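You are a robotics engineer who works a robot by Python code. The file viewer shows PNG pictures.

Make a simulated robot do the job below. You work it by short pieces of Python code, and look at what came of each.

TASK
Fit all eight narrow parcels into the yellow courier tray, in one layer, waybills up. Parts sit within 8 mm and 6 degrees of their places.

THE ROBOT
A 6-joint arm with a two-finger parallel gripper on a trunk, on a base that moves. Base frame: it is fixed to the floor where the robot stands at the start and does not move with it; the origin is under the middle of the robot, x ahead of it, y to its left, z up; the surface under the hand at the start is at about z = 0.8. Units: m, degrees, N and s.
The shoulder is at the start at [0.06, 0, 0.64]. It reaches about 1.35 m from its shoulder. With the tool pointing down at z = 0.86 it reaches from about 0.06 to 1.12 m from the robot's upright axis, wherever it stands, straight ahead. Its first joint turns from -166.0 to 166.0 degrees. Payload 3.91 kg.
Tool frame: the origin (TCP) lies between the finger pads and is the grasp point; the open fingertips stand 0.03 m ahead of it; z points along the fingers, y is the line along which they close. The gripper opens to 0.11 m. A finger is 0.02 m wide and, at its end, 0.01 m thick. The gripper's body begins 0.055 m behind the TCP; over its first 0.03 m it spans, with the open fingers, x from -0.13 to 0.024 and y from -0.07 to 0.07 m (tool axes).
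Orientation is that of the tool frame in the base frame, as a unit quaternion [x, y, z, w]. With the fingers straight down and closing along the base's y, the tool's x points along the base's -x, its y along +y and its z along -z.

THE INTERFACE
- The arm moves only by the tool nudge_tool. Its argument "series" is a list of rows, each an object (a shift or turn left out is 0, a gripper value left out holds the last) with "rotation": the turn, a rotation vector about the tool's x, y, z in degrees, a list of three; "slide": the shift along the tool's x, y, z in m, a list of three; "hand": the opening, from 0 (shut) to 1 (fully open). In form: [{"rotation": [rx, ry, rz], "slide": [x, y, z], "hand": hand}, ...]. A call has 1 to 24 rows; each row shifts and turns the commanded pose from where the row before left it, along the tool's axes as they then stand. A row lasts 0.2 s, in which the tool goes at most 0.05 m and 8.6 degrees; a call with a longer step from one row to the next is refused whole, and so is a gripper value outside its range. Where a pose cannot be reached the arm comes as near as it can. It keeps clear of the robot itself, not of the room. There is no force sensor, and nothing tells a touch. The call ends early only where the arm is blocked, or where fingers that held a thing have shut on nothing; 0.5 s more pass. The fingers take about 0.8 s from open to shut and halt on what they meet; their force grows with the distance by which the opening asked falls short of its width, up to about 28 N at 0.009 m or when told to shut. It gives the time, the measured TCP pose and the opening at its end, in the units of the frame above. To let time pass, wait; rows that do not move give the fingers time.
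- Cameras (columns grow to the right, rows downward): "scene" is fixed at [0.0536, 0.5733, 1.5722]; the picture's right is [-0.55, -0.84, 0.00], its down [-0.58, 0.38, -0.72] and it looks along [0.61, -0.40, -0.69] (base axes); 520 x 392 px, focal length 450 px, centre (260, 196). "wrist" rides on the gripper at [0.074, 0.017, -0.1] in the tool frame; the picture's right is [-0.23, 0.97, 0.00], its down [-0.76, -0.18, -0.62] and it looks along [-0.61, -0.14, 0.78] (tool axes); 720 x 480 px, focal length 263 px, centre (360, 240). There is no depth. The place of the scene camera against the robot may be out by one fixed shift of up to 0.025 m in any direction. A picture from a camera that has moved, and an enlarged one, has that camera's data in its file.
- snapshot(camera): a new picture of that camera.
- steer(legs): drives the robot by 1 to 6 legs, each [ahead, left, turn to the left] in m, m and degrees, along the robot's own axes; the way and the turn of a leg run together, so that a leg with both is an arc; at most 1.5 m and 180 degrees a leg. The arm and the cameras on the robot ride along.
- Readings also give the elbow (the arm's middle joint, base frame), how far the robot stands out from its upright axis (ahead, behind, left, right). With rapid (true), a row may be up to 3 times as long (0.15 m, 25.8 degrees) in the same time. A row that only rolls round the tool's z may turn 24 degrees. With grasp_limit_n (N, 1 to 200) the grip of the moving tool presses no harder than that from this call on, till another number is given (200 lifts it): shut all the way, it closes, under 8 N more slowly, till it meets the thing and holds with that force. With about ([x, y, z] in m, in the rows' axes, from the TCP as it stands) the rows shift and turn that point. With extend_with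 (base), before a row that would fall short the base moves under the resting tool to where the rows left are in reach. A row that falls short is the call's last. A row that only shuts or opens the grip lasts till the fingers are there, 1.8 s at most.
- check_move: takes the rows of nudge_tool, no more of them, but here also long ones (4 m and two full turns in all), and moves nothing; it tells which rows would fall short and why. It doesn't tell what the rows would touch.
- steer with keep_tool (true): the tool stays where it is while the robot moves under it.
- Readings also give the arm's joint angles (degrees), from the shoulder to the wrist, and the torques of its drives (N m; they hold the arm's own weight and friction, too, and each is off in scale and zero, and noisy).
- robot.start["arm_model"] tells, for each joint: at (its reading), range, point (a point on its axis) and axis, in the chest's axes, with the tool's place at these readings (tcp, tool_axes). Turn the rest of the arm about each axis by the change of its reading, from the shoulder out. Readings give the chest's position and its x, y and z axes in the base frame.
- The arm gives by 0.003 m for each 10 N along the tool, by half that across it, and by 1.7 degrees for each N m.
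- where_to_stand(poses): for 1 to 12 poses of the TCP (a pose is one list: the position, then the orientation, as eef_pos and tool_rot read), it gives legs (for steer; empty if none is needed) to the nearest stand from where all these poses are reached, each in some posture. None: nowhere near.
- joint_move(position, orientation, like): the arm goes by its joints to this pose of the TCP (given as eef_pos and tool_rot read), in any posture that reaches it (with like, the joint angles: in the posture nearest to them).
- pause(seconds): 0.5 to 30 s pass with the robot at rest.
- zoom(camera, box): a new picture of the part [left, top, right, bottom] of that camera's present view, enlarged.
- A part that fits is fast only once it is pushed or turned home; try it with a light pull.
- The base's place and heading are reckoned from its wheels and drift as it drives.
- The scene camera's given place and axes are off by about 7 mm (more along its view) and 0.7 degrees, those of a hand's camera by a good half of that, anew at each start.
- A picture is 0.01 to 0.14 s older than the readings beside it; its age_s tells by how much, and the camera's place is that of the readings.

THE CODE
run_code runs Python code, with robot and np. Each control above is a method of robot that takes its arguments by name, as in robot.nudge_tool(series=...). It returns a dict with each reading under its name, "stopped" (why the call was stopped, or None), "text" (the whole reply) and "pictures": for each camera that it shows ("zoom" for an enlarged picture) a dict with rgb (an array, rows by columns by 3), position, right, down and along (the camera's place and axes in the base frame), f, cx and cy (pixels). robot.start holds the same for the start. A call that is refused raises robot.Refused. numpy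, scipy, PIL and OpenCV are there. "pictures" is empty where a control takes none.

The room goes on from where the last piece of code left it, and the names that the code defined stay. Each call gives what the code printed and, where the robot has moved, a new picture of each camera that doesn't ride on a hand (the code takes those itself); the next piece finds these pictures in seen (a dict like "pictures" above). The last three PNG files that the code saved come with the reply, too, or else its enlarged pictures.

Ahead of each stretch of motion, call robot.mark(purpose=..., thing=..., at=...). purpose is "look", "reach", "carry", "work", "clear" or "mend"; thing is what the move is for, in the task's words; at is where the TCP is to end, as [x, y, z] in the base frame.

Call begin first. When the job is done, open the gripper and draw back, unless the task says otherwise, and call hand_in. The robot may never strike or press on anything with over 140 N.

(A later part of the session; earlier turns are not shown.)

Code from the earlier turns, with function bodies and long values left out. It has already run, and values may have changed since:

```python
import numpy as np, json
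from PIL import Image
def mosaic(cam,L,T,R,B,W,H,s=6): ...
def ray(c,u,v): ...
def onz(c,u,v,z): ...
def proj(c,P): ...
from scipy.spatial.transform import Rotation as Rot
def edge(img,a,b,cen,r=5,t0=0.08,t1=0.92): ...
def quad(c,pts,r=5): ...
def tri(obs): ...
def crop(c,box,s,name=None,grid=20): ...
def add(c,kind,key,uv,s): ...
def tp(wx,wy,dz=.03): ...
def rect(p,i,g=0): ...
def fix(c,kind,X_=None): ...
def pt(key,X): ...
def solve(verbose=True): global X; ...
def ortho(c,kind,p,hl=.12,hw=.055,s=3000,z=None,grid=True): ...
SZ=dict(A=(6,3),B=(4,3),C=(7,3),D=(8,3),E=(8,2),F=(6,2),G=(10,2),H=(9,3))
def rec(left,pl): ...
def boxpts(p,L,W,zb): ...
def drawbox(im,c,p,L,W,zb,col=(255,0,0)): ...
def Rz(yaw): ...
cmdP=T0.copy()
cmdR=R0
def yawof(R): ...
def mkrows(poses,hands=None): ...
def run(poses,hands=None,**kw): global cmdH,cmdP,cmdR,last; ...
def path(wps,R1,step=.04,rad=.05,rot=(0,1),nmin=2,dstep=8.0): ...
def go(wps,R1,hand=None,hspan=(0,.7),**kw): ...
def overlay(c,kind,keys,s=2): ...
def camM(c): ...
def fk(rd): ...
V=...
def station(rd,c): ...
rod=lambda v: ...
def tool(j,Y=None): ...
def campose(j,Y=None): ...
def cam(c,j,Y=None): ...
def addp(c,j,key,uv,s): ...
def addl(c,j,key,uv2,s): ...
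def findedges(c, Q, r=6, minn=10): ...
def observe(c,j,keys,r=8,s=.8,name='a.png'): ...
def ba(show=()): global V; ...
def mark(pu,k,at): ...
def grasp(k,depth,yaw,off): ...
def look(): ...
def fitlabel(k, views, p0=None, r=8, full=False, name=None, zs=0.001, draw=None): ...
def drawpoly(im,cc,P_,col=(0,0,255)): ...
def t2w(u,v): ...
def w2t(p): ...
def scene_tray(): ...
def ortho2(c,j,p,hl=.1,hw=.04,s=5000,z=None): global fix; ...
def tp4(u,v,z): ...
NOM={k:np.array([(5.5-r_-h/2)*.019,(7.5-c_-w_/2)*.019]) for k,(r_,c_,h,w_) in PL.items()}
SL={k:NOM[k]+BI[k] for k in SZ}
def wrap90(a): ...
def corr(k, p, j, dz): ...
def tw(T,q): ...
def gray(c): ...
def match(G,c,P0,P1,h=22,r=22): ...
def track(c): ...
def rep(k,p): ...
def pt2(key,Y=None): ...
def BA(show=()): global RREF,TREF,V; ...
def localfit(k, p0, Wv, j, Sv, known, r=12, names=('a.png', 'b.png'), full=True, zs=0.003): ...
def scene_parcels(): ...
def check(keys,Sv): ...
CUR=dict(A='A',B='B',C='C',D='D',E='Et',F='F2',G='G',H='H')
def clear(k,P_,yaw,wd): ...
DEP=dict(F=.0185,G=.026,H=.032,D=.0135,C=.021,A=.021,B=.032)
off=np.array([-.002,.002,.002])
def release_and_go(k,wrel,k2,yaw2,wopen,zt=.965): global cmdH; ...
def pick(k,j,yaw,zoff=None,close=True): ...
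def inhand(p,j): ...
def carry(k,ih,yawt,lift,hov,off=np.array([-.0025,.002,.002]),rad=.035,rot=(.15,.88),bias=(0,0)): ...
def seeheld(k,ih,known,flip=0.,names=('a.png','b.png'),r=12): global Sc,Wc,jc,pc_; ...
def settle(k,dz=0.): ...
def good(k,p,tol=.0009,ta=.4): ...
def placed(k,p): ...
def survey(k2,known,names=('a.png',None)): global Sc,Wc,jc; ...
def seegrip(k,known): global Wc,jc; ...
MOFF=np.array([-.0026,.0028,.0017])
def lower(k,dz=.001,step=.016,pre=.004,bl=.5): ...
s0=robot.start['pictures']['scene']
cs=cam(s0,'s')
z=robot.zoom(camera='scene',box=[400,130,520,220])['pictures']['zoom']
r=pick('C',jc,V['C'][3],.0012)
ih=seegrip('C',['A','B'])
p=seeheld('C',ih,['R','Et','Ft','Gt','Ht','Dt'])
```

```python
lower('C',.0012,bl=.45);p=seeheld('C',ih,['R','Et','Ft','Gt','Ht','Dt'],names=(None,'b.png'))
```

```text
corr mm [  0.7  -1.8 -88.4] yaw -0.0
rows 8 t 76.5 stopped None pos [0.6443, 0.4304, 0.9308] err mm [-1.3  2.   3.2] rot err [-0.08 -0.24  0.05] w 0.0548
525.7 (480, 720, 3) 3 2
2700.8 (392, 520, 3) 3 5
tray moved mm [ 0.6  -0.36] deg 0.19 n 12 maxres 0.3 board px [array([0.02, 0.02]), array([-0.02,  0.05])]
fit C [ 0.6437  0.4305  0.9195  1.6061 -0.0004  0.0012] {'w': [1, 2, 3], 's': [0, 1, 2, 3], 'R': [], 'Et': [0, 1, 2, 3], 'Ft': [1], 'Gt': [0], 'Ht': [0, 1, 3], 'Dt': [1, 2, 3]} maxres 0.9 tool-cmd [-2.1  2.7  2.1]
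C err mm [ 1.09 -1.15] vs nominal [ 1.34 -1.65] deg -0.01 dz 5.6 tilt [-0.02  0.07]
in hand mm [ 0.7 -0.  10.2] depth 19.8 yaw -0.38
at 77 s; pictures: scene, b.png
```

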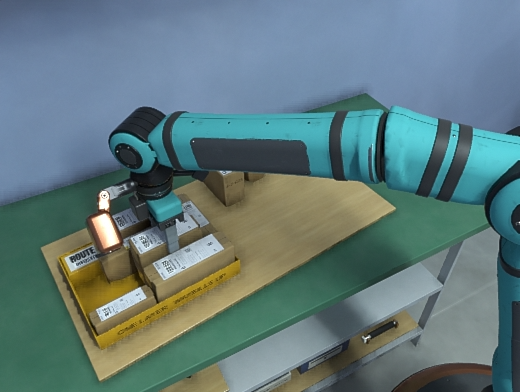

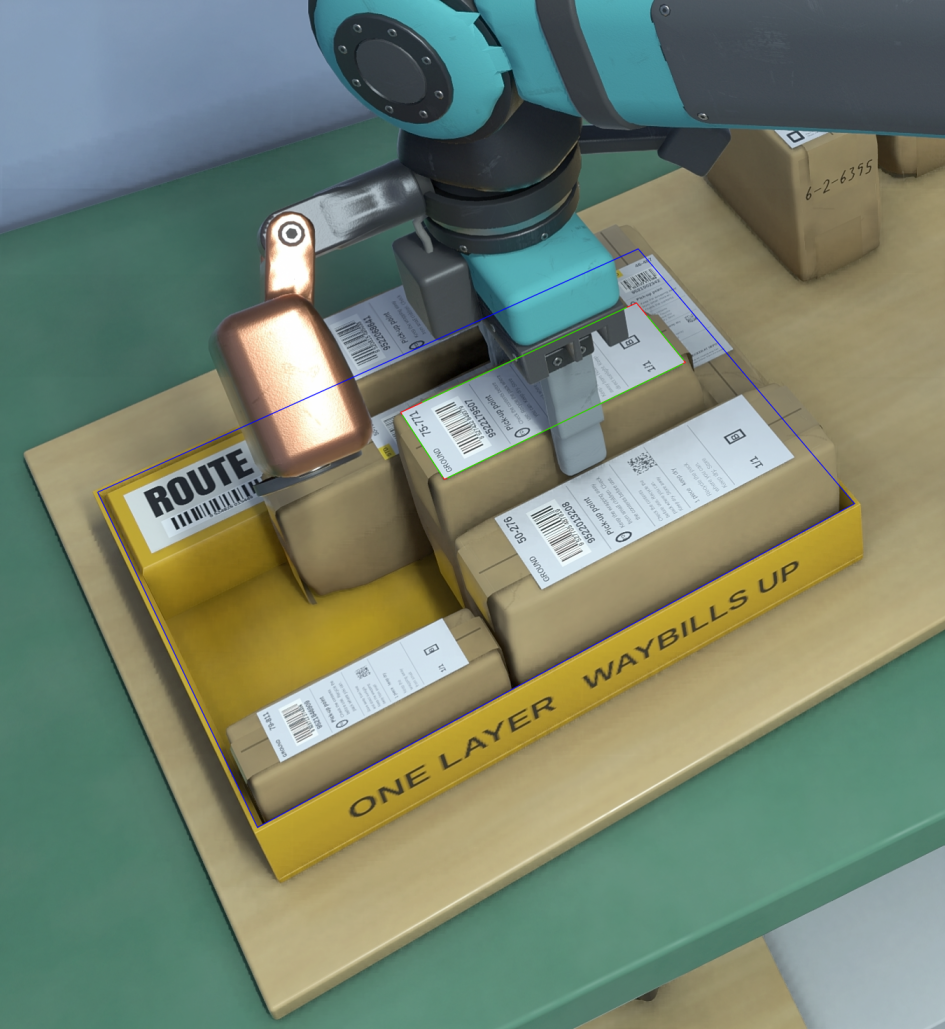

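```python
def release_and_go(k,wrel,k2,yaw2,wopen,zt=.965,d=None):
    if d is not None: run([(cmdP+d,cmdR)])
    mark('clear',k,cmdP+off+[0,0,.04])
    run([(cmdP.copy(),cmdR)],[wrel/.11])
    o=V[CUR[k2]];mark('reach',k2,o[:3]+[0,0,.03-DEP[k2]])
    h=o[:3]+[0,0,.055]-off;zt=max(zt,h[2]+.02)
    return go([[*cmdP[:2],zt],[*h[:2],zt],h],Rz(yaw2),hand=wopen,hspan=(.3,.8),rot=(.13,.95),rad=.04)
placed('C',p);DEP['A']=.030
print(clear('A',V['A'][:3]+[0,0,.03-DEP['A']],V['A'][3],.072),clear('A',np.r_[t2w(*SL['A']),V['A'][2]+.004],V['T'][3],.07))
r=release_and_go('C',.072,'A',V['A'][3],.072,zt=.995,d=np.array([-.0006,.0003,-.0016]))
q=survey('A',['B','Et','Dt'])
```

```text
{'B': 9.7} {'G': 9.9}
rows 1 t 77.0 stopped None pos [0.6433, 0.4288, 0.9281] err mm [-1.7  0.1  2.1] rot err [ 0.01 -0.32  0.05] w 0.0548
rows 1 t 77.7 stopped None pos [0.6434, 0.429, 0.9275] err mm [-1.6  0.3  1.5] rot err [ 0.01 -0.32  0.05] w 0.0715
rows 15 t 81.2 stopped None pos [0.7918, 0.2232, 0.9587] err mm [-2.5  0.1 -0.2] rot err [-0.    0.11  0.3 ] w 0.0715
2700.8 (392, 520, 3) 3 5
tray moved mm [ 0.61 -0.35] deg 0.193 n 13 maxres 0.24 board px [array([0.  , 0.02]), array([-0.03,  0.04])]
fit Ct [0.6435 0.4301 0.9179 1.6064 0.     0.    ] edges [[0, 1, 2, 3]] maxres 0.3
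C err mm [ 0.9  -1.48] vs nominal [ 1.15 -1.98] deg 0.01 dz 4.0 tilt []
fit Dt [0.7381 0.4451 0.9019 1.6063 0.     0.    ] edges [[0, 1, 2, 3]] maxres 0.4
D err mm [0.71 0.13] vs nominal [1.21 0.13] deg 0.01 dz 4.0 tilt []
fit Et [ 0.6934  0.3483  0.8801  0.0311 -0.      0.    ] edges [[0, 1, 2, 3]] maxres 1.1
E err mm [-0.04  0.51] vs nominal [ 0.56 -0.09] deg -0.25 dz 4.0 tilt []
fit Ft [ 0.57    0.5534  0.8742 -1.5412  0.     -0.    ] edges [[0, 1, 2, 3]] maxres 0.0
F err mm [-0.54 -0.68] vs nominal [-1.44  0.32] deg -0.33 dz 4.0 tilt []
fit Gt [ 0.689   0.4615  0.8861  1.6091 -0.      0.    ] edges [[0, 1]] maxres 0.0
G err mm [ 0.2  -0.52] vs nominal [ 0.2  -0.72] deg 0.17 dz 4.0 tilt []
fit Ht [0.5863 0.411  0.8941 1.6072 0.     0.    ] edges [[0, 1, 2, 3]] maxres 0.3
H err mm [ 0.84 -0.06] vs nominal [ 0.24 -0.06] deg 0.05 dz 4.0 tilt []
525.7 (480, 720, 3) 3 2
2700.8 (392, 520, 3) 3 3
fit A [ 0.7924  0.2251  0.9059  0.0325 -0.     -0.    ] {'w': [0, 1, 2, 3], 's': [0, 1, 2, 3], 'B': [1, 2, 3], 'Et': [0, 1], 'Dt': [1, 2]} maxres 0.9 tool-cmd [-2.6  1.9  0.4]
moved [ 0.1 -0.  -0. ] -0.02
at 81 s; pictures: scene, a.png
```

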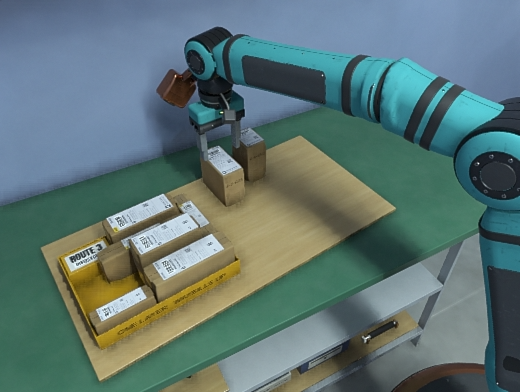

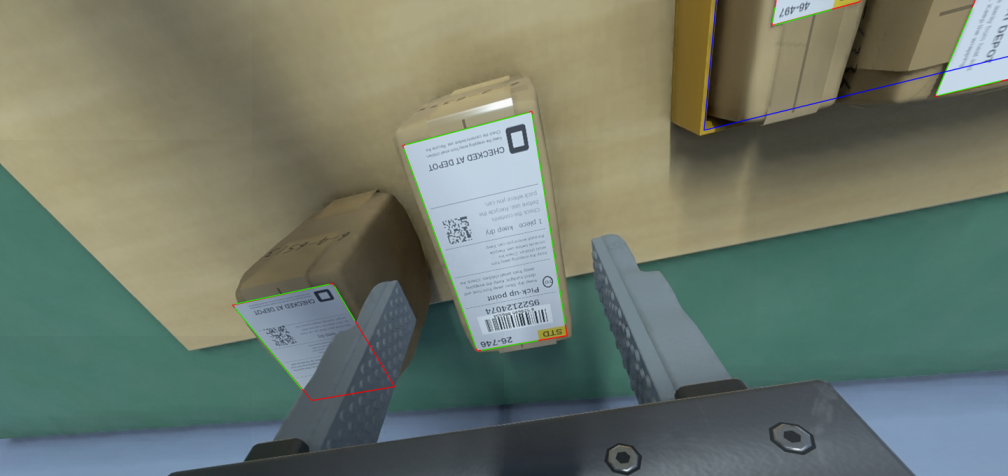

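```python
r=pick('A',jc,V['A'][3]-.002,.0015);assert .051<r['width']<.057
ih=seegrip('A',['B','Dt'])
assert np.abs(ih[0][:2]).max()<.004
SL['A']=NOM['A']+[-.0006,.0002]
carry('A',ih,V['T'][3],.135,.087,rot=(.2,.9),rad=.035,off=MOFF-[.0006,0,.001])
p=seeheld('A',ih,['R','Ft','Gt','Ht','Dt','Ct'])
```

```text
rows 5 t 83.2 stopped None pos [0.7948, 0.2223, 0.9065] err mm [-0.1 -0.9  2.1] rot err [-0.12  0.34  0.18] w 0.0548
525.7 (480, 720, 3) 3 2
2700.8 (392, 520, 3) 3 3
fit A [ 0.7935  0.2219  0.9024  0.007  -0.0236  0.0588] {'w': [0, 1, 2, 3], 's': [0, 1, 2, 3], 'B': [1, 2, 3], 'Dt': []} maxres 4.9 tool-cmd [-0.2 -0.1  0.9]
in hand mm [ 1.2 -1.2  2.9] depth 27.1 yaw -1.54
rows 16 t 86.9 stopped None pos [0.648, 0.5832, 0.9958] err mm [-2.2  0.3  0.7] rot err [-0.11 -0.12  0.32] w 0.0548
525.7 (480, 720, 3) 3 2
2700.8 (392, 520, 3) 3 5
tray moved mm [ 0.61 -0.39] deg 0.179 n 9 maxres 0.55 board px [array([-1.21,  0.21]), array([-0.03,  0.05])]
fit A [ 0.6454  0.5849  0.993   0.0631 -0.0021  0.0489] {'w': [0, 1, 2, 3], 's': [1, 2, 3], 'R': [], 'Ft': [0, 1, 2, 3], 'Gt': [1, 2], 'Ht': [0, 1, 2, 3], 'Dt': [1, 2, 3], 'Ct': [0, 1, 2, 3]} maxres 4.4 tool-cmd [-3.6  2.4  0.6]
A err mm [-0.39  0.47] vs nominal [-0.99  0.67] deg 1.6 dz 87.0 tilt [-0.12  2.8 ]
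in hand mm [ 1.2 -0.3  2.7] depth 27.3 yaw -0.32
at 87 s; pictures: scene, a.png, b.png
```

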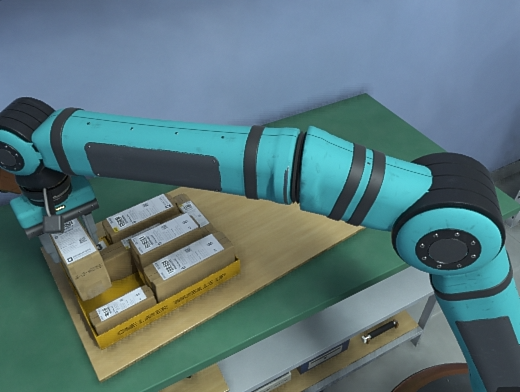

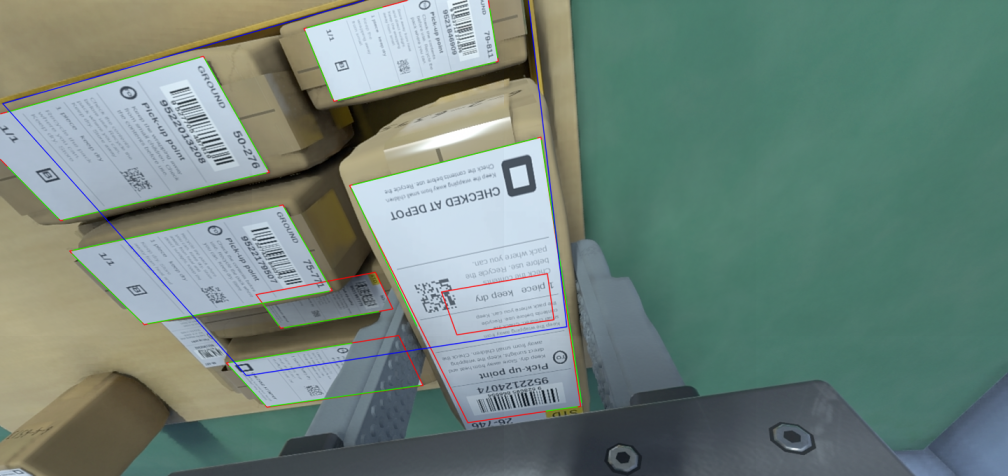

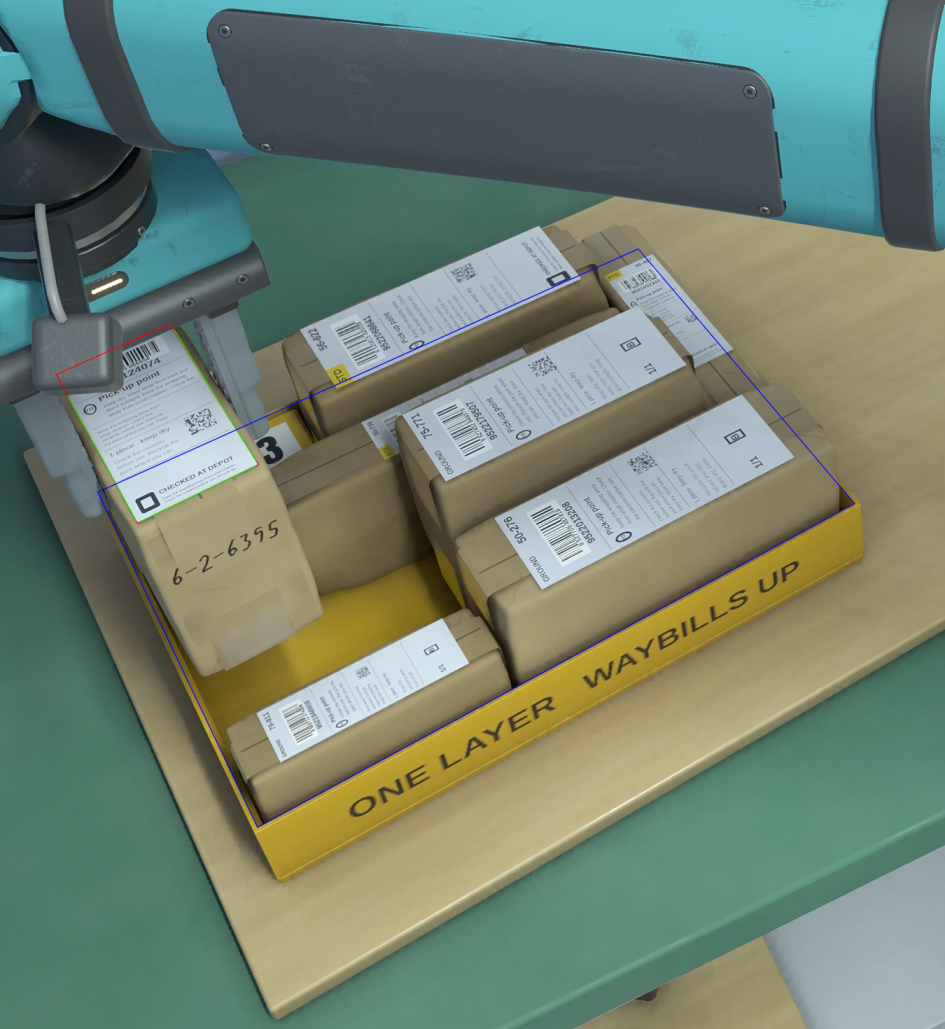

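```python
_fe=findedges
def findedges(c,Q,r=6,minn=10):
    E=_fe(c,Q,r,minn)
    if c['f']<1000 and c['rgb'].shape[1]==1440:
        for i in list(E):
            m=E[i].mean(0);d=E[i][1]-E[i][0]
            if 600<m[0]<900 and m[1]>570 and abs(d[0])>abs(d[1]): del E[i]
    return E
tp_,R=tool(jc)
pc_=localfit('A',np.r_[tp_,yawof(Rot.from_matrix(R))],Wc,jc,Sc,['Ft','Ht','Dt','Ct'],r=16,names=('a.png',None));rep('A',pc_);ih=inhand(pc_,jc)
```

```text
fit A [ 0.6455  0.5851  0.9955  0.0664  0.0044 -0.0032] {'w': [1, 2, 3], 's': [1, 2, 3], 'Ft': [0, 1, 2, 3], 'Ht': [0, 1, 2, 3], 'Dt': [1, 2, 3], 'Ct': [0, 1, 2, 3]} maxres 0.7 tool-cmd [-3.6  2.4  0.6]
A err mm [-0.31  0.63] vs nominal [-0.91  0.83] deg 1.79 dz 89.6 tilt [ 0.25 -0.19]
in hand mm [ 1.1 -0.2  0.2] depth 29.8 yaw -0.13
at 87 s; pictures: a.png
```

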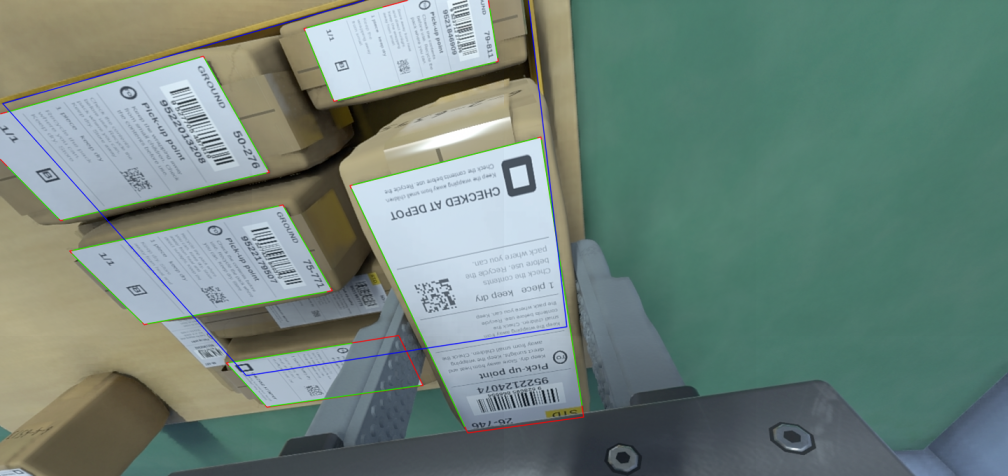

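```python
SL['A']=NOM['A']+[-.0007,0]
def lower(k,dz=.0005,bl=.6,step=.016):
    q,Q=corr(k,pc_,jc,dz);o=tool(jc)[0]-cmdP;mark('carry',k,q+o)
    q=q+(o-MOFF)*[bl,bl,1]
    e=(Rot.from_matrix(tool(jc)[1])*cmdR.inv()).as_rotvec()[2];Q=Rot.from_rotvec([0,0,.5*e])*Q
    ps=path([[*q[:2],cmdP[2]-.003],q],cmdR,step=step,rad=.001)
    return run([(a,Q) for a,b in ps])
lower('A');p=seeheld('A',ih,['Ft','Ht','Dt','Ct'],names=('a.png','b.png'))
```

```text
corr mm [  0.3  -0.9 -85.1] yaw -1.79
rows 8 t 88.8 stopped None pos [0.6494, 0.5824, 0.9108] err mm [-0.5  0.6  1.9] rot err [-0.23  0.11  0.21] w 0.0548
525.7 (480, 720, 3) 3 2
2700.8 (392, 520, 3) 3 5
tray moved mm [ 0.61 -0.41] deg 0.174 n 9 maxres 0.34 board px [array([-0.02,  0.03])]
fit A [0.647  0.584  0.9101 0.0359 0.0027 0.0002] {'w': [1, 2, 3], 's': [1, 2, 3], 'Ft': [0, 1, 2, 3], 'Ht': [0, 1], 'Dt': [], 'Ct': [0, 1, 3]} maxres 0.5 tool-cmd [-1.8  2.4  1.3]
A err mm [ 1.18 -0.26] vs nominal [ 0.48 -0.26] deg 0.04 dz 4.2 tilt [0.16 0.01]
in hand mm [ 1.1 -0.1  0.1] depth 29.9 yaw -0.13
at 89 s; pictures: scene, a.png, b.png
```

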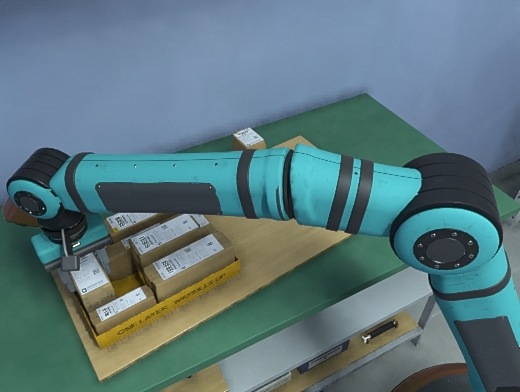

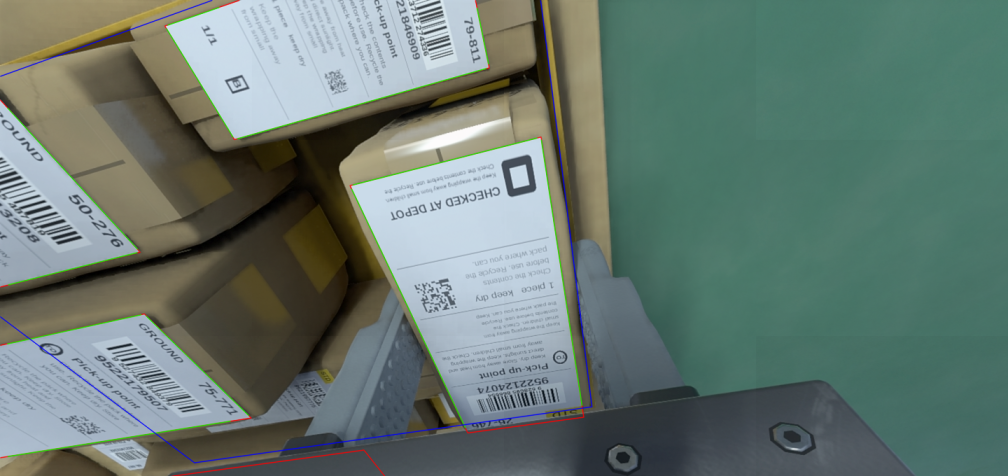

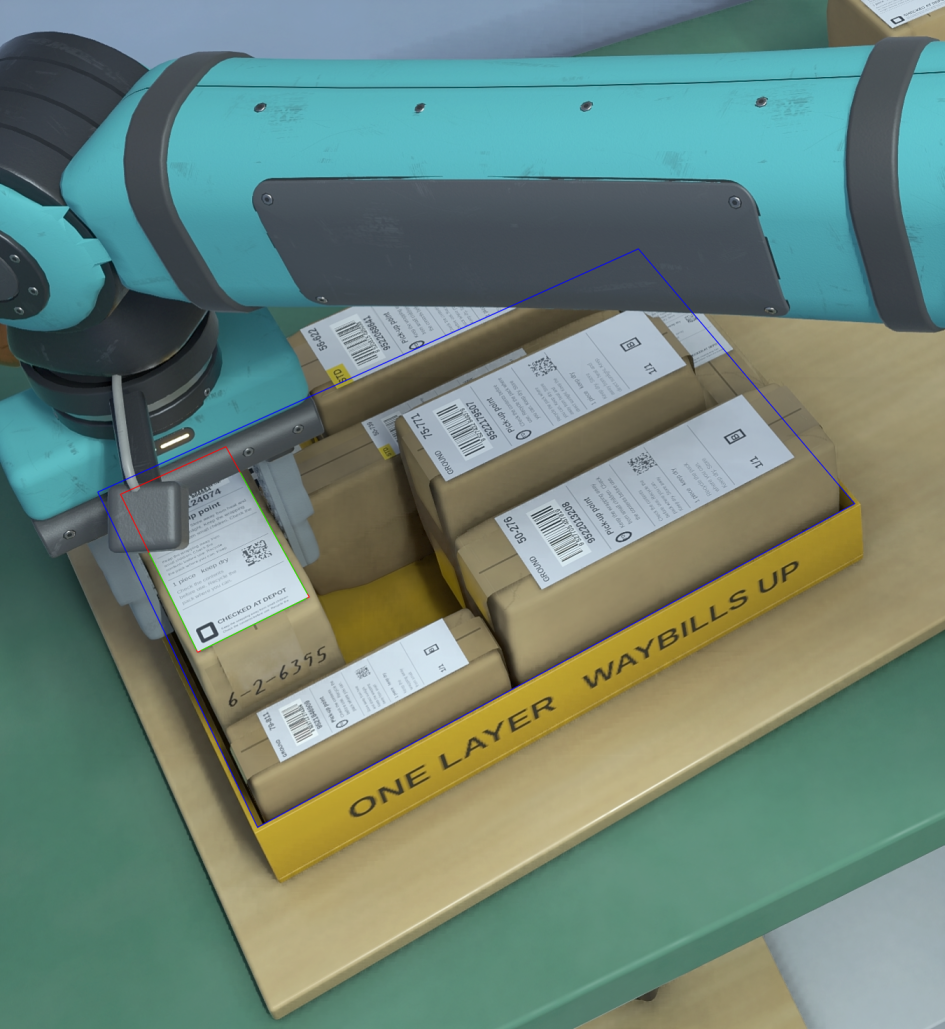

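```python
placed('A',p)
print(clear('B',np.r_[t2w(*SL['B']),V['B'][2]+.002],V['T'][3]+np.pi/2,.11))
r=release_and_go('A',.070,'B',V['B'][3]+np.pi/2,.094,zt=1.0)
q=survey('B',['Et','Dt','Ct','Ht'])
```

```text
{'A': 19.3, 'C': 27.1, 'D': 12.6, 'F': 19.6, 'G': 7.7, 'H': 19.5}
rows 1 t 89.5 stopped None pos [0.6485, 0.5825, 0.9078] err mm [-1.4  0.7 -1.1] rot err [ 0.   -0.11  0.1 ] w 0.0699
rows 16 t 93.6 stopped None pos [0.8171, 0.133, 0.9774] err mm [-0.3 -0.7  2.6] rot err [ 0.01 -0.49  0.25] w 0.0951
2700.8 (392, 520, 3) 3 5
tray moved mm [ 0.61 -0.36] deg 0.187 n 11 maxres 0.26 board px [array([0.02, 0.01]), array([-0.01,  0.03])]
fit At [ 0.6471  0.5841  0.9099  0.0353 -0.      0.    ] edges [[0, 1, 2, 3]] maxres 0.1
A err mm [ 1.39 -0.22] vs nominal [ 0.69 -0.22] deg -0.0 dz 4.0 tilt []
fit Ct [0.6435 0.4301 0.9179 1.6064 0.     0.    ] edges [[0, 1, 2, 3]] maxres 0.3
C err mm [ 0.9  -1.47] vs nominal [ 1.15 -1.97] deg 0.02 dz 4.0 tilt []
fit Dt [0.7381 0.4451 0.9019 1.6064 0.     0.    ] edges [[0, 1, 2, 3]] maxres 0.4
D err mm [0.71 0.15] vs nominal [1.21 0.15] deg 0.01 dz 4.0 tilt []
fit Et [ 0.6934  0.3483  0.8801  0.0312 -0.      0.    ] edges [[0, 1, 2, 3]] maxres 1.1
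E err mm [-0.04  0.52] vs nominal [ 0.56 -0.08] deg -0.24 dz 4.0 tilt []
fit Ft [ 0.57    0.5534  0.8742 -1.541   0.     -0.    ] edges [[0, 1, 2, 3]] maxres 0.0
F err mm [-0.55 -0.68] vs nominal [-1.45  0.32] deg -0.32 dz 4.0 tilt []
fit Gt [ 0.689   0.4615  0.8861  1.6092 -0.      0.    ] edges [[0, 1]] maxres 0.0
G err mm [ 0.2 -0.5] vs nominal [ 0.2 -0.7] deg 0.18 dz 4.0 tilt []
fit Ht [0.5863 0.411  0.8941 1.6072 0.     0.    ] edges [[0, 1, 2, 3]] maxres 0.3
H err mm [ 0.84 -0.06] vs nominal [ 0.24 -0.06] deg 0.06 dz 4.0 tilt []
525.7 (480, 720, 3) 3 2
2700.8 (392, 520, 3) 3 3
fit B [ 0.8154  0.1356  0.9217  0.0332 -0.     -0.    ] {'w': [0, 1, 2, 3], 's': [1, 2, 3], 'Et': [], 'Dt': [], 'Ct': [], 'Ht': []} maxres 0.5 tool-cmd [-0.8  0.9  1. ]
moved [-0.1 -0.  -0. ] -0.27
at 94 s; pictures: scene, a.png
```

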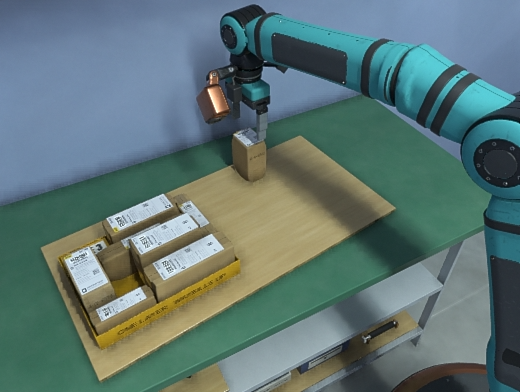

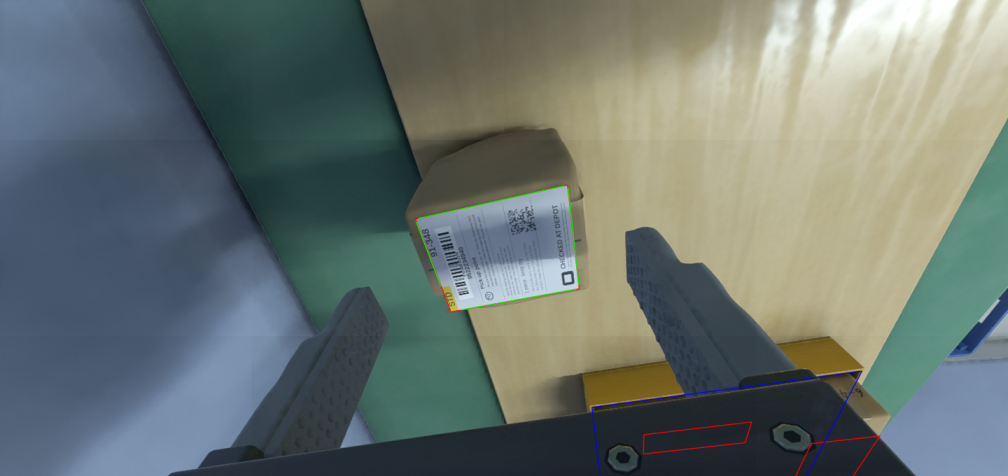

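```python
V['B'][3]=(V['B'][3]+q[3])/2
r=pick('B',jc,V['B'][3]+np.pi/2-.002,.0015);assert .070<r['width']<.077
ih=seegrip('B',[])
assert np.abs(ih[0][:2]).max()<.004 and abs(ih[1])<.015
SL['B']=NOM['B']+[-.0007,-.0003]
carry('B',ih,V['T'][3]+np.pi/2,.15,.120,rot=(.2,.9),rad=.05,off=MOFF-[.0006,0,.001])
p=seeheld('B',ih,['At','Ft','Ht','Dt','Ct'],flip=-np.pi/2)
```

```text
rows 5 t 96.0 stopped None pos [0.8159, 0.1353, 0.9199] err mm [-0.3  0.5  1.6] rot err [-0.08 -0.24  0.18] w 0.0735
525.7 (480, 720, 3) 3 2
2700.8 (392, 520, 3) 3 3
fit B [ 0.8153  0.135   0.921   0.0378 -0.009   0.0173] {'w': [0, 1, 2, 3], 's': [0, 2, 3]} maxres 6.2 tool-cmd [-1.1  1.5  0.6]
in hand mm [ 1.4 -0.1 -2.1] depth 32.1 yaw 0.13
rows 17 t 100.3 stopped None pos [0.6293, 0.5273, 1.0401] err mm [-2.5  2.4  1.2] rot err [-0.16 -0.16  0.21] w 0.0735
525.7 (480, 720, 3) 3 2
2700.8 (392, 520, 3) 3 5
tray moved mm [ 0.62 -0.38] deg 0.179 n 10 maxres 0.75 board px [array([-0.22,  0.07]), array([-0.02,  0.05])]
fit B [ 0.6297  0.5268  1.0415  0.0319 -0.0028  0.0016] {'w': [0, 1, 2, 3], 's': [1, 2, 3], 'At': [], 'Ft': [0, 1, 3], 'Ht': [0, 1, 3], 'Dt': [0, 1, 3], 'Ct': [0, 1, 3]} maxres 1.0 tool-cmd [-2.2  3.1  0.6]
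B err mm [0.96 0.47] vs nominal [0.26 0.17] deg -0.19 dz 119.7 tilt [-0.16  0.09]
in hand mm [ 1.2 -0.1 -1.9] depth 31.9 yaw -0.19
at 100 s; pictures: scene, a.png, b.png
```

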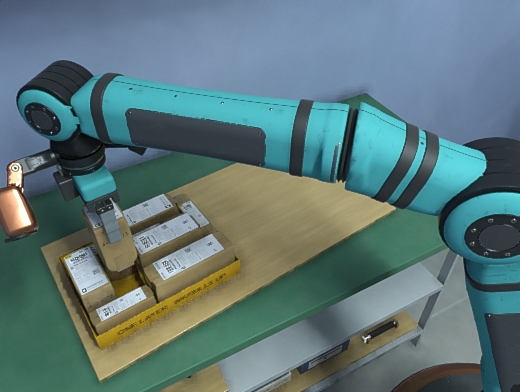

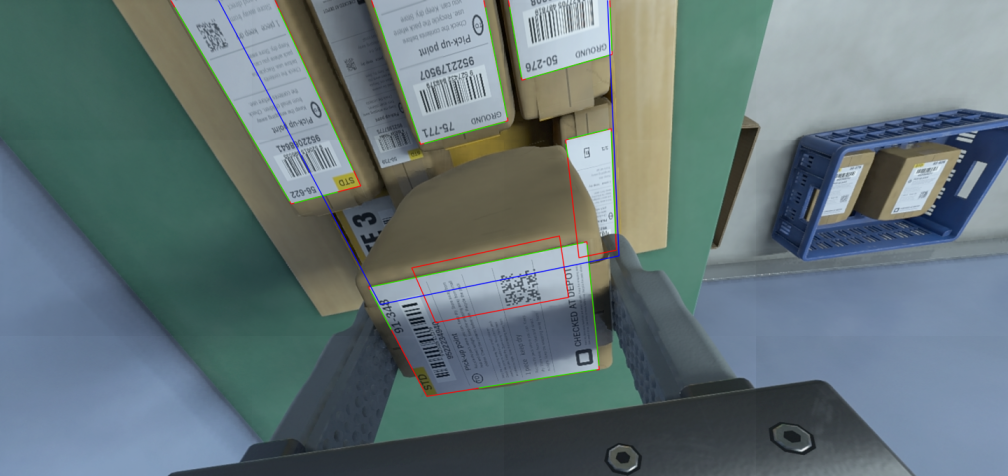

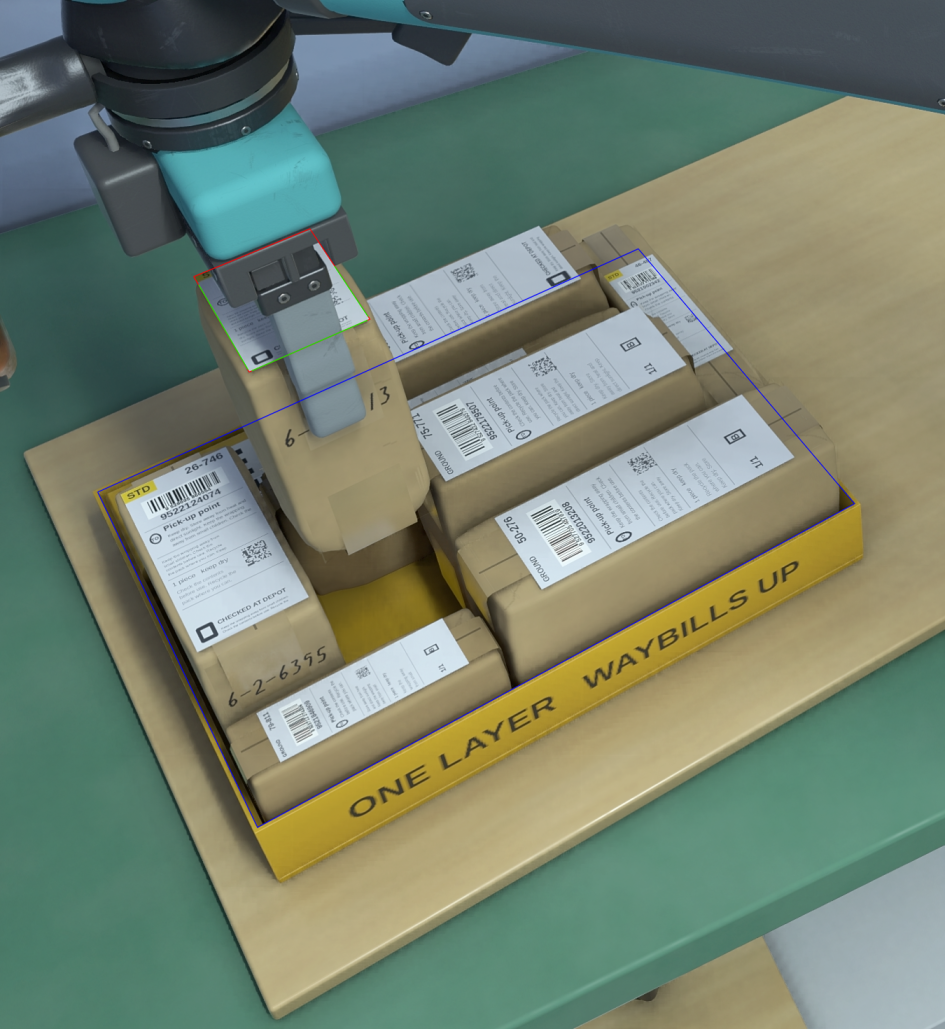

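```python
MOFF=np.array([-.0022,.0027,.0016]);SL['B']=NOM['B']+[-.0007,-.0002]
lower('B',.0003,bl=.7);p=seeheld('B',ih,['At','Ft','Ht','Dt','Ct'],flip=-np.pi/2)
```

```text
corr mm [  -0.9   -0.4 -115.4] yaw 0.19
rows 9 t 102.6 stopped None pos [0.6273, 0.5251, 0.9241] err mm [-3.6  0.3  1.6] rot err [-0.16 -0.    0.37] w 0.0735
525.7 (480, 720, 3) 3 2
2700.8 (392, 520, 3) 3 5
tray moved mm [ 0.6 -0.4] deg 0.177 n 9 maxres 0.67 board px [array([-0.02,  0.04])]
fit B [ 0.6277  0.5257  0.9265  0.041  -0.0005  0.0047] {'w': [0, 1, 2], 's': [1, 2, 3], 'At': [1, 2], 'Ft': [0, 1, 2, 3], 'Ht': [0, 1, 3], 'Dt': [0, 1, 3], 'Ct': [0, 1, 3]} maxres 1.7 tool-cmd [-3.3  2.   2. ]
B err mm [-1.11 -0.65] vs nominal [-1.81 -0.85] deg 0.34 dz 4.7 tilt [-0.03  0.27]
in hand mm [ 1.1 -0.1 -1.9] depth 31.9 yaw -0.14
at 103 s; pictures: scene, a.png, b.png
```

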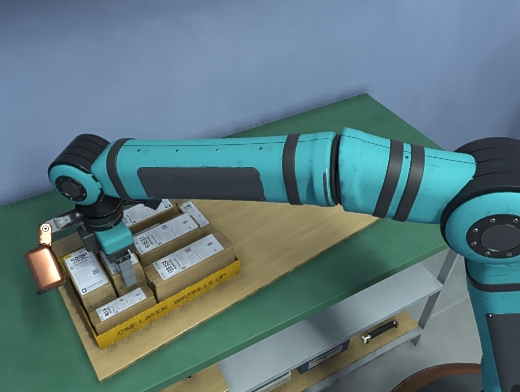

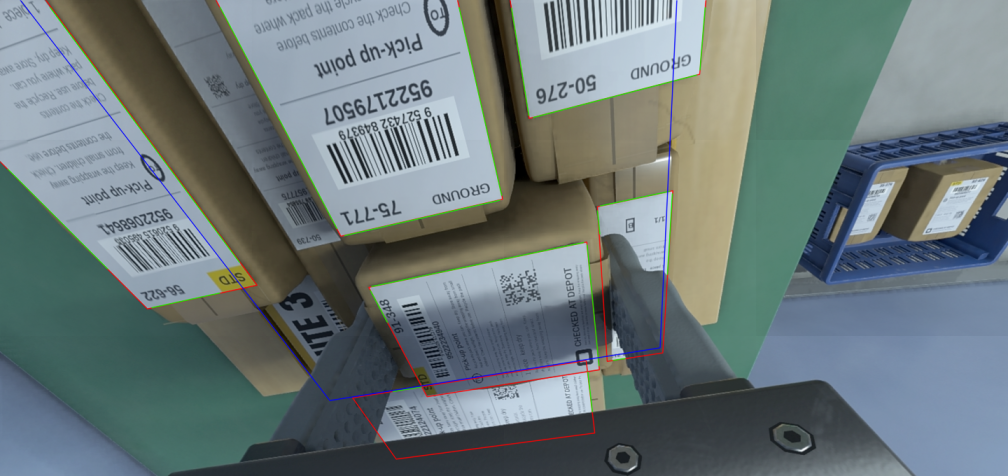

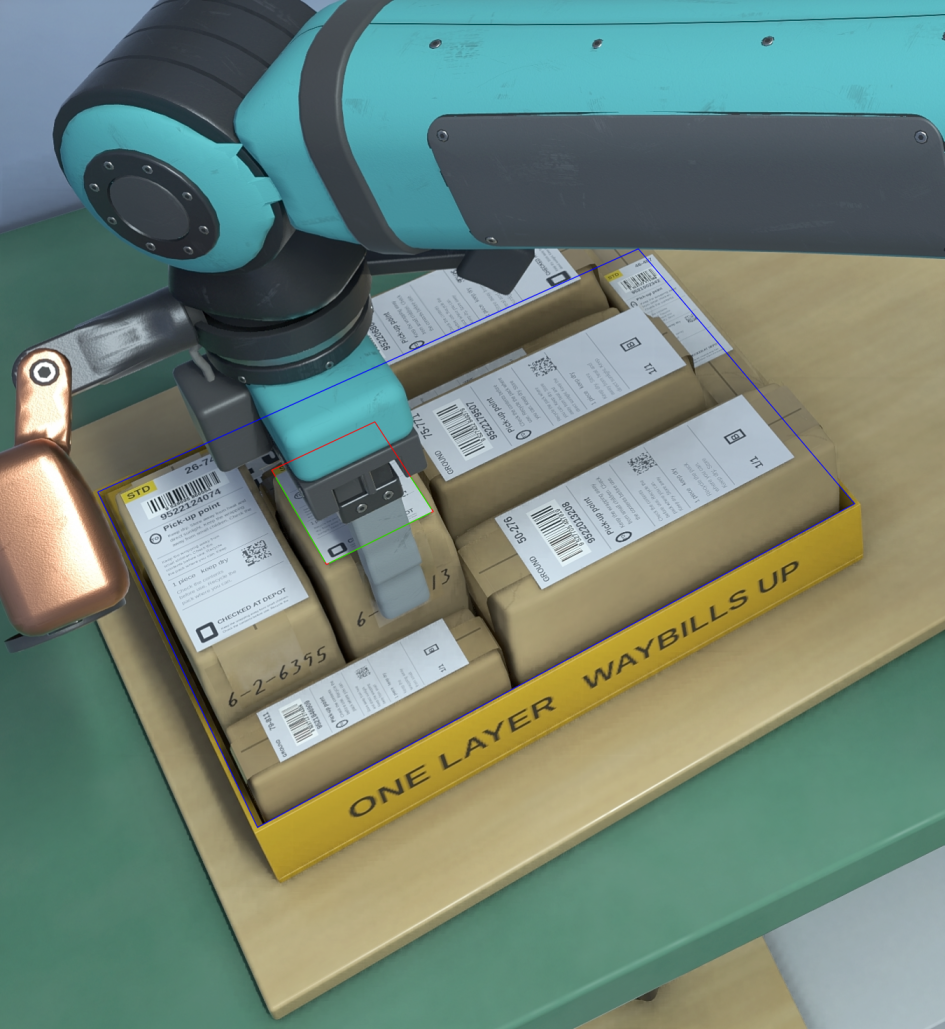

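```python
placed('B',p)
end=np.array([.64,.40,1.10]);mark('clear','B',end)
run([(cmdP.copy(),cmdR)],[.092/.11])
go([[*cmdP[:2],1.02],end],cmdR,hand=.11,hspan=(.2,.7),rad=.04)
survey(None,[])
Wc,jc=look();keys=list(CUR.values())
for k in SZ:
    p=localfit(k,V[CUR[k]],Wc,jc,Sc,[x for x in keys if x!=CUR[k]]+['R'],names=None,r=7);rep(k,p)
Image.fromarray(Wc['rgb']).save('a.png');Image.fromarray(Sc['rgb']).resize((945,1029)).save('b.png')
```

```text
rows 1 t 103.1 stopped None pos [0.6281, 0.5244, 0.9253] err mm [-2.8 -0.4  2.8] rot err [-0.16 -0.    0.37] w 0.0918
rows 8 t 105.3 stopped None pos [0.6369, 0.4017, 1.1036] err mm [-3.1  1.7  3.6] rot err [-0.08  0.08  0.45] w 0.1099
2700.8 (392, 520, 3) 3 5
tray moved mm [ 0.62 -0.37] deg 0.186 n 11 maxres 0.31 board px [array([0.03, 0.02]), array([-0.03,  0.04])]
fit At [ 0.6471  0.5841  0.9099  0.0354 -0.      0.    ] edges [[0, 1, 2, 3]] maxres 0.2
A err mm [ 1.38 -0.21] vs nominal [ 0.68 -0.21] deg 0.01 dz 4.0 tilt []
fit Bt [ 0.6274  0.5255  0.9258  0.0416 -0.     -0.    ] edges [[0, 1, 2, 3]] maxres 0.4
B err mm [-1.38 -0.87] vs nominal [-2.08 -1.07] deg 0.36 dz 4.0 tilt []
fit Ct [0.6435 0.4301 0.9179 1.6065 0.     0.    ] edges [[0, 1, 2, 3]] maxres 0.3
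C err mm [ 0.89 -1.46] vs nominal [ 1.14 -1.96] deg 0.02 dz 4.0 tilt []
fit Dt [ 0.7381  0.4451  0.9019  1.6062  0.     -0.    ] edges [[0, 1, 2, 3]] maxres 0.4
D err mm [0.69 0.16] vs nominal [1.19 0.16] deg 0.01 dz 4.0 tilt []
fit Et [ 0.6934  0.3483  0.8801  0.0312 -0.      0.    ] edges [[0, 1, 2, 3]] maxres 1.1
E err mm [-0.05  0.53] vs nominal [ 0.55 -0.07] deg -0.23 dz 4.0 tilt []
fit Ft [ 0.57    0.5534  0.8742 -1.5412 -0.     -0.    ] edges [[0, 1, 2, 3]] maxres 0.0
F err mm [-0.58 -0.67] vs nominal [-1.48  0.33] deg -0.33 dz 4.0 tilt []
fit Gt [0.689  0.4615 0.8861 1.6093 0.     0.    ] edges [[1]] maxres 0.0
G err mm [ 0.18 -0.49] vs nominal [ 0.18 -0.69] deg 0.18 dz 4.0 tilt []
fit Ht [0.5863 0.411  0.8941 1.6072 0.     0.    ] edges [[0, 1, 2, 3]] maxres 0.3
H err mm [ 0.83 -0.05] vs nominal [ 0.23 -0.05] deg 0.06 dz 4.0 tilt []
525.7 (480, 720, 3) 3 2
fit A [0.6471 0.5841 0.91   0.0354 0.     0.0008] {'w': [0, 1, 2, 3], 's': [0, 1, 2, 3], 'Bt': [0, 1, 2], 'Ct': [0, 1, 2, 3], 'Dt': [0, 1, 2, 3], 'Et': [0, 1, 2, 3], 'Ft': [0, 1, 2, 3], 'Gt': [0, 1, 2], 'Ht': [0, 1, 2, 3], 'R': [0, 3]} maxres 0.8 tool-cmd [-3.4  3.2  2.2]
A err mm [ 1.35 -0.21] vs nominal [ 0.65 -0.21] deg 0.0 dz 4.0 tilt [0.   0.05]
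fit B [ 0.6272  0.5256  0.926   0.0419  0.0009 -0.0033] {'w': [0, 1, 2], 's': [0, 1, 2, 3], 'At': [0, 1, 2, 3], 'Ct': [0, 1, 2, 3], 'Dt': [0, 1, 2, 3], 'Et': [0, 1, 2, 3], 'Ft': [0, 1, 2, 3], 'Gt': [0, 1, 2], 'Ht': [0, 1, 2, 3], 'R': [0, 3]} maxres 0.7 tool-cmd [-3.5  3.2  2.2]
B err mm [-1.63 -0.84] vs nominal [-2.33 -1.04] deg 0.38 dz 4.3 tilt [ 0.05 -0.19]
fit C [0.6434 0.4302 0.9181 1.6057 0.0018 0.001 ] {'w': [0, 1, 2, 3], 's': [0, 1, 2, 3], 'At': [0, 1, 2, 3], 'Bt': [0, 1, 2], 'Dt': [0, 1, 2, 3], 'Et': [0, 1, 2, 3], 'Ft': [0, 1, 2, 3], 'Gt': [0, 1, 2], 'Ht': [0, 1, 2, 3], 'R': [0, 3]} maxres 0.9 tool-cmd [-3.5  3.2  2.2]
C err mm [ 0.73 -1.4 ] vs nominal [ 0.98 -1.9 ] deg -0.02 dz 4.2 tilt [0.1  0.06]
fit D [0.7381 0.4451 0.9019 1.6058 0.0052 0.0003] {'w': [0, 1, 2, 3], 's': [0, 1, 2, 3], 'At': [0, 1, 2, 3], 'Bt': [0, 1, 2], 'Ct': [0, 1, 2, 3], 'Et': [0, 1, 2, 3], 'Ft': [0, 1, 2, 3], 'Gt': [0, 1, 2], 'Ht': [0, 1, 2, 3], 'R': [0, 3]} maxres 0.8 tool-cmd [-3.4  3.2  2.2]
D err mm [0.7  0.16] vs nominal [1.2  0.16] deg -0.02 dz 4.0 tilt [0.3  0.02]
fit E [ 0.6936  0.3481  0.8799  0.0326 -0.0044  0.001 ] {'w': [0, 1, 2, 3], 's': [0, 1, 2, 3], 'At': [0, 1, 2, 3], 'Bt': [0, 1, 2], 'Ct': [0, 1, 2, 3], 'Dt': [0, 1, 2, 3], 'Ft': [0, 1, 2, 3], 'Gt': [0, 1, 2], 'Ht': [0, 1, 2, 3], 'R': [0, 3]} maxres 2.3 tool-cmd [-3.4  3.2  2.3]
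E err mm [0.12 0.41] vs nominal [ 0.72 -0.19] deg -0.15 dz 3.8 tilt [-0.25  0.06]
fit F [ 0.5701  0.5534  0.874  -1.5404  0.0002  0.0011] {'w': [0, 1, 2, 3], 's': [0, 1, 2, 3], 'At': [0, 1, 2, 3], 'Bt': [0, 1, 2], 'Ct': [0, 1, 2, 3], 'Dt': [0, 1, 2, 3], 'Et': [0, 1, 2, 3], 'Gt': [0, 1, 2], 'Ht': [0, 1, 2, 3], 'R': [0, 3]} maxres 0.8 tool-cmd [-3.5  3.2  2.1]
F err mm [-0.47 -0.69] vs nominal [-1.37  0.31] deg -0.28 dz 3.8 tilt [0.01 0.06]
fit G [ 0.6892  0.4615  0.8859  1.6098  0.0011 -0.0012] {'w': [0, 1, 2], 's': [1], 'At': [0, 1, 2, 3], 'Bt': [0, 1, 2], 'Ct': [0, 1, 2, 3], 'Dt': [0, 1, 2, 3], 'Et': [0, 1, 2, 3], 'Ft': [0, 1, 2, 3], 'Ht': [0, 1, 2, 3], 'R': [0, 3]} maxres 0.8 tool-cmd [-3.4  3.2  2.2]
G err mm [ 0.37 -0.56] vs nominal [ 0.37 -0.76] deg 0.21 dz 3.8 tilt [ 0.06 -0.07]
fit H [0.5863 0.411  0.8941 1.6067 0.0014 0.0011] {'w': [0, 1, 2, 3], 's': [0, 1, 2, 3], 'At': [0, 1, 2, 3], 'Bt': [0, 1, 2], 'Ct': [0, 1, 2, 3], 'Dt': [0, 1, 2, 3], 'Et': [0, 1, 2, 3], 'Ft': [0, 1, 2, 3], 'Gt': [0, 1, 2], 'R': [0, 3]} maxres 0.8 tool-cmd [-3.4  3.2  2.2]
H err mm [ 0.83 -0.03] vs nominal [ 0.23 -0.03] deg 0.03 dz 4.0 tilt [0.08 0.06]
at 105 s; pictures: scene, a.png, b.png
```

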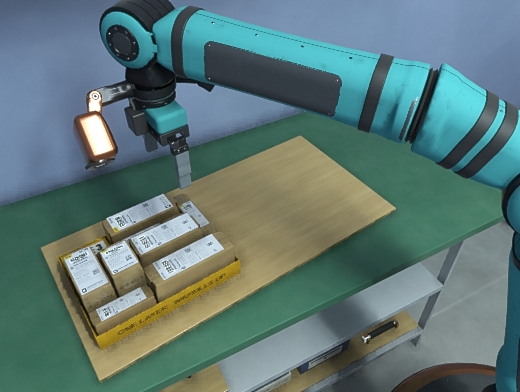

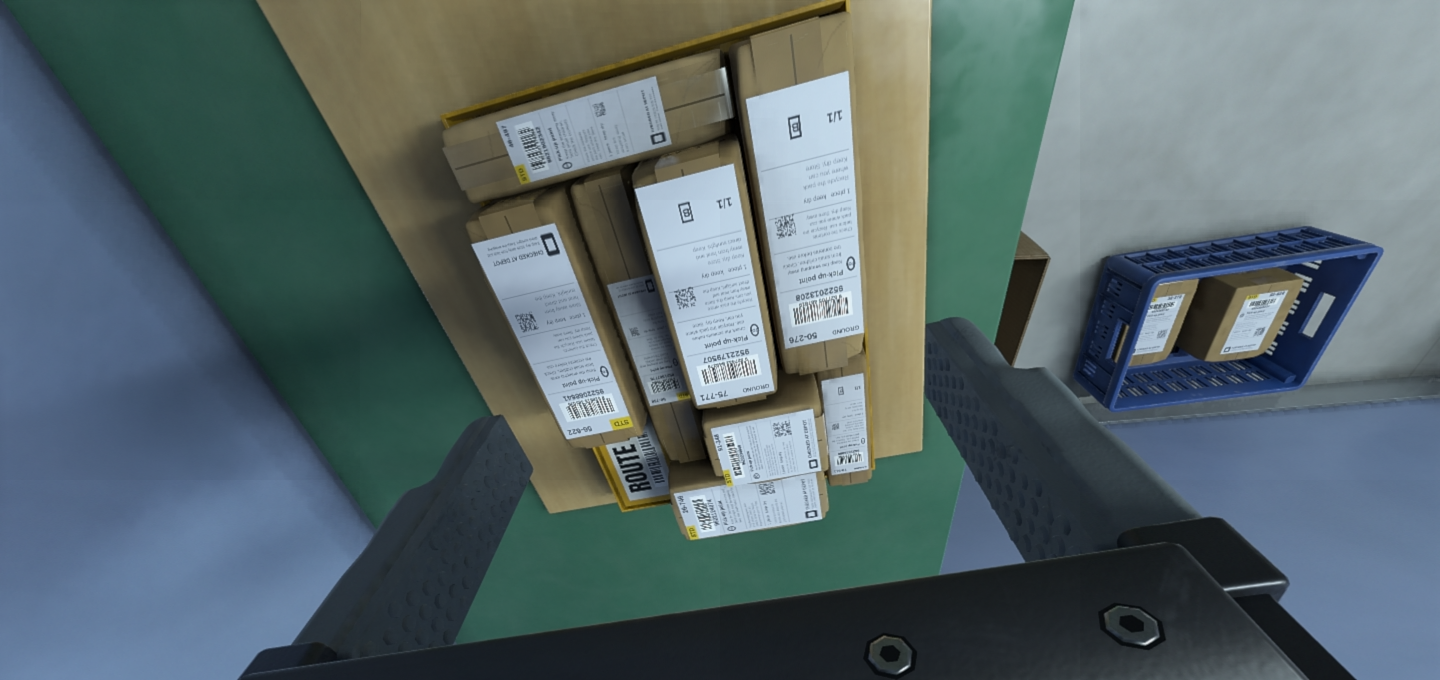

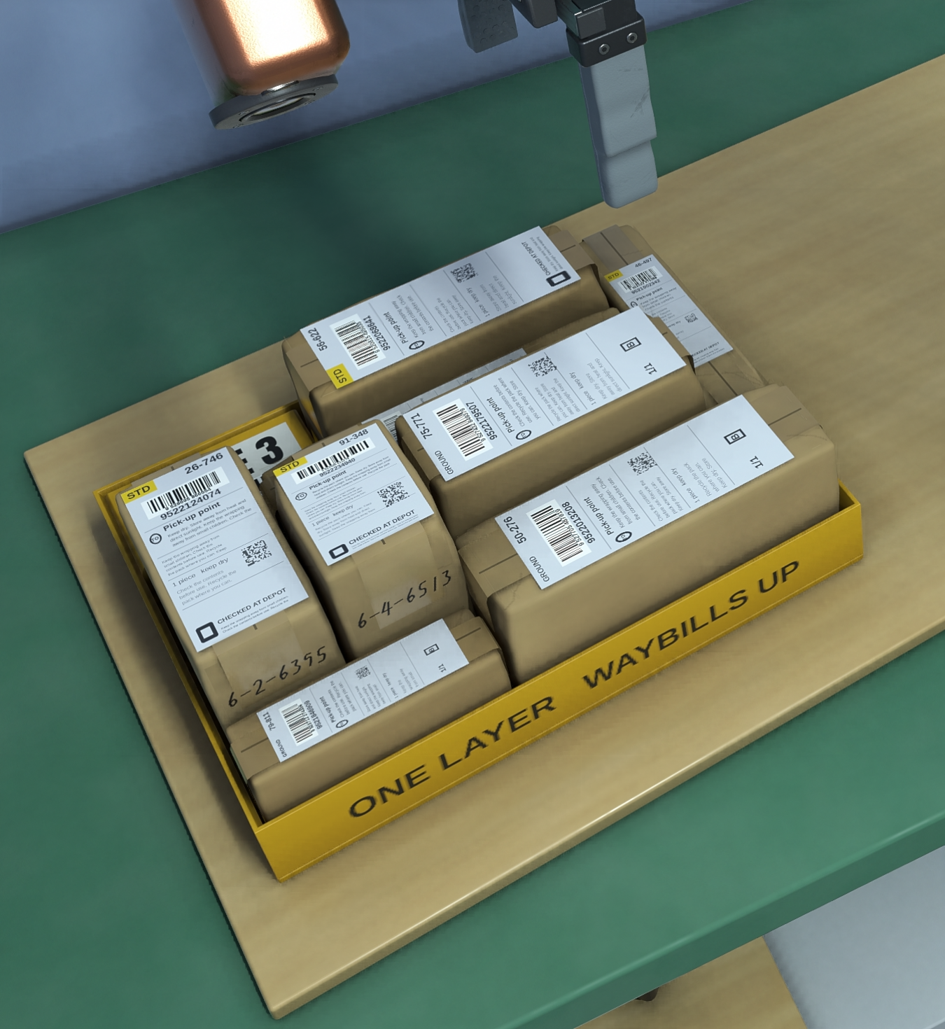

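Request:
hand_in()

```text
Handed in.
```

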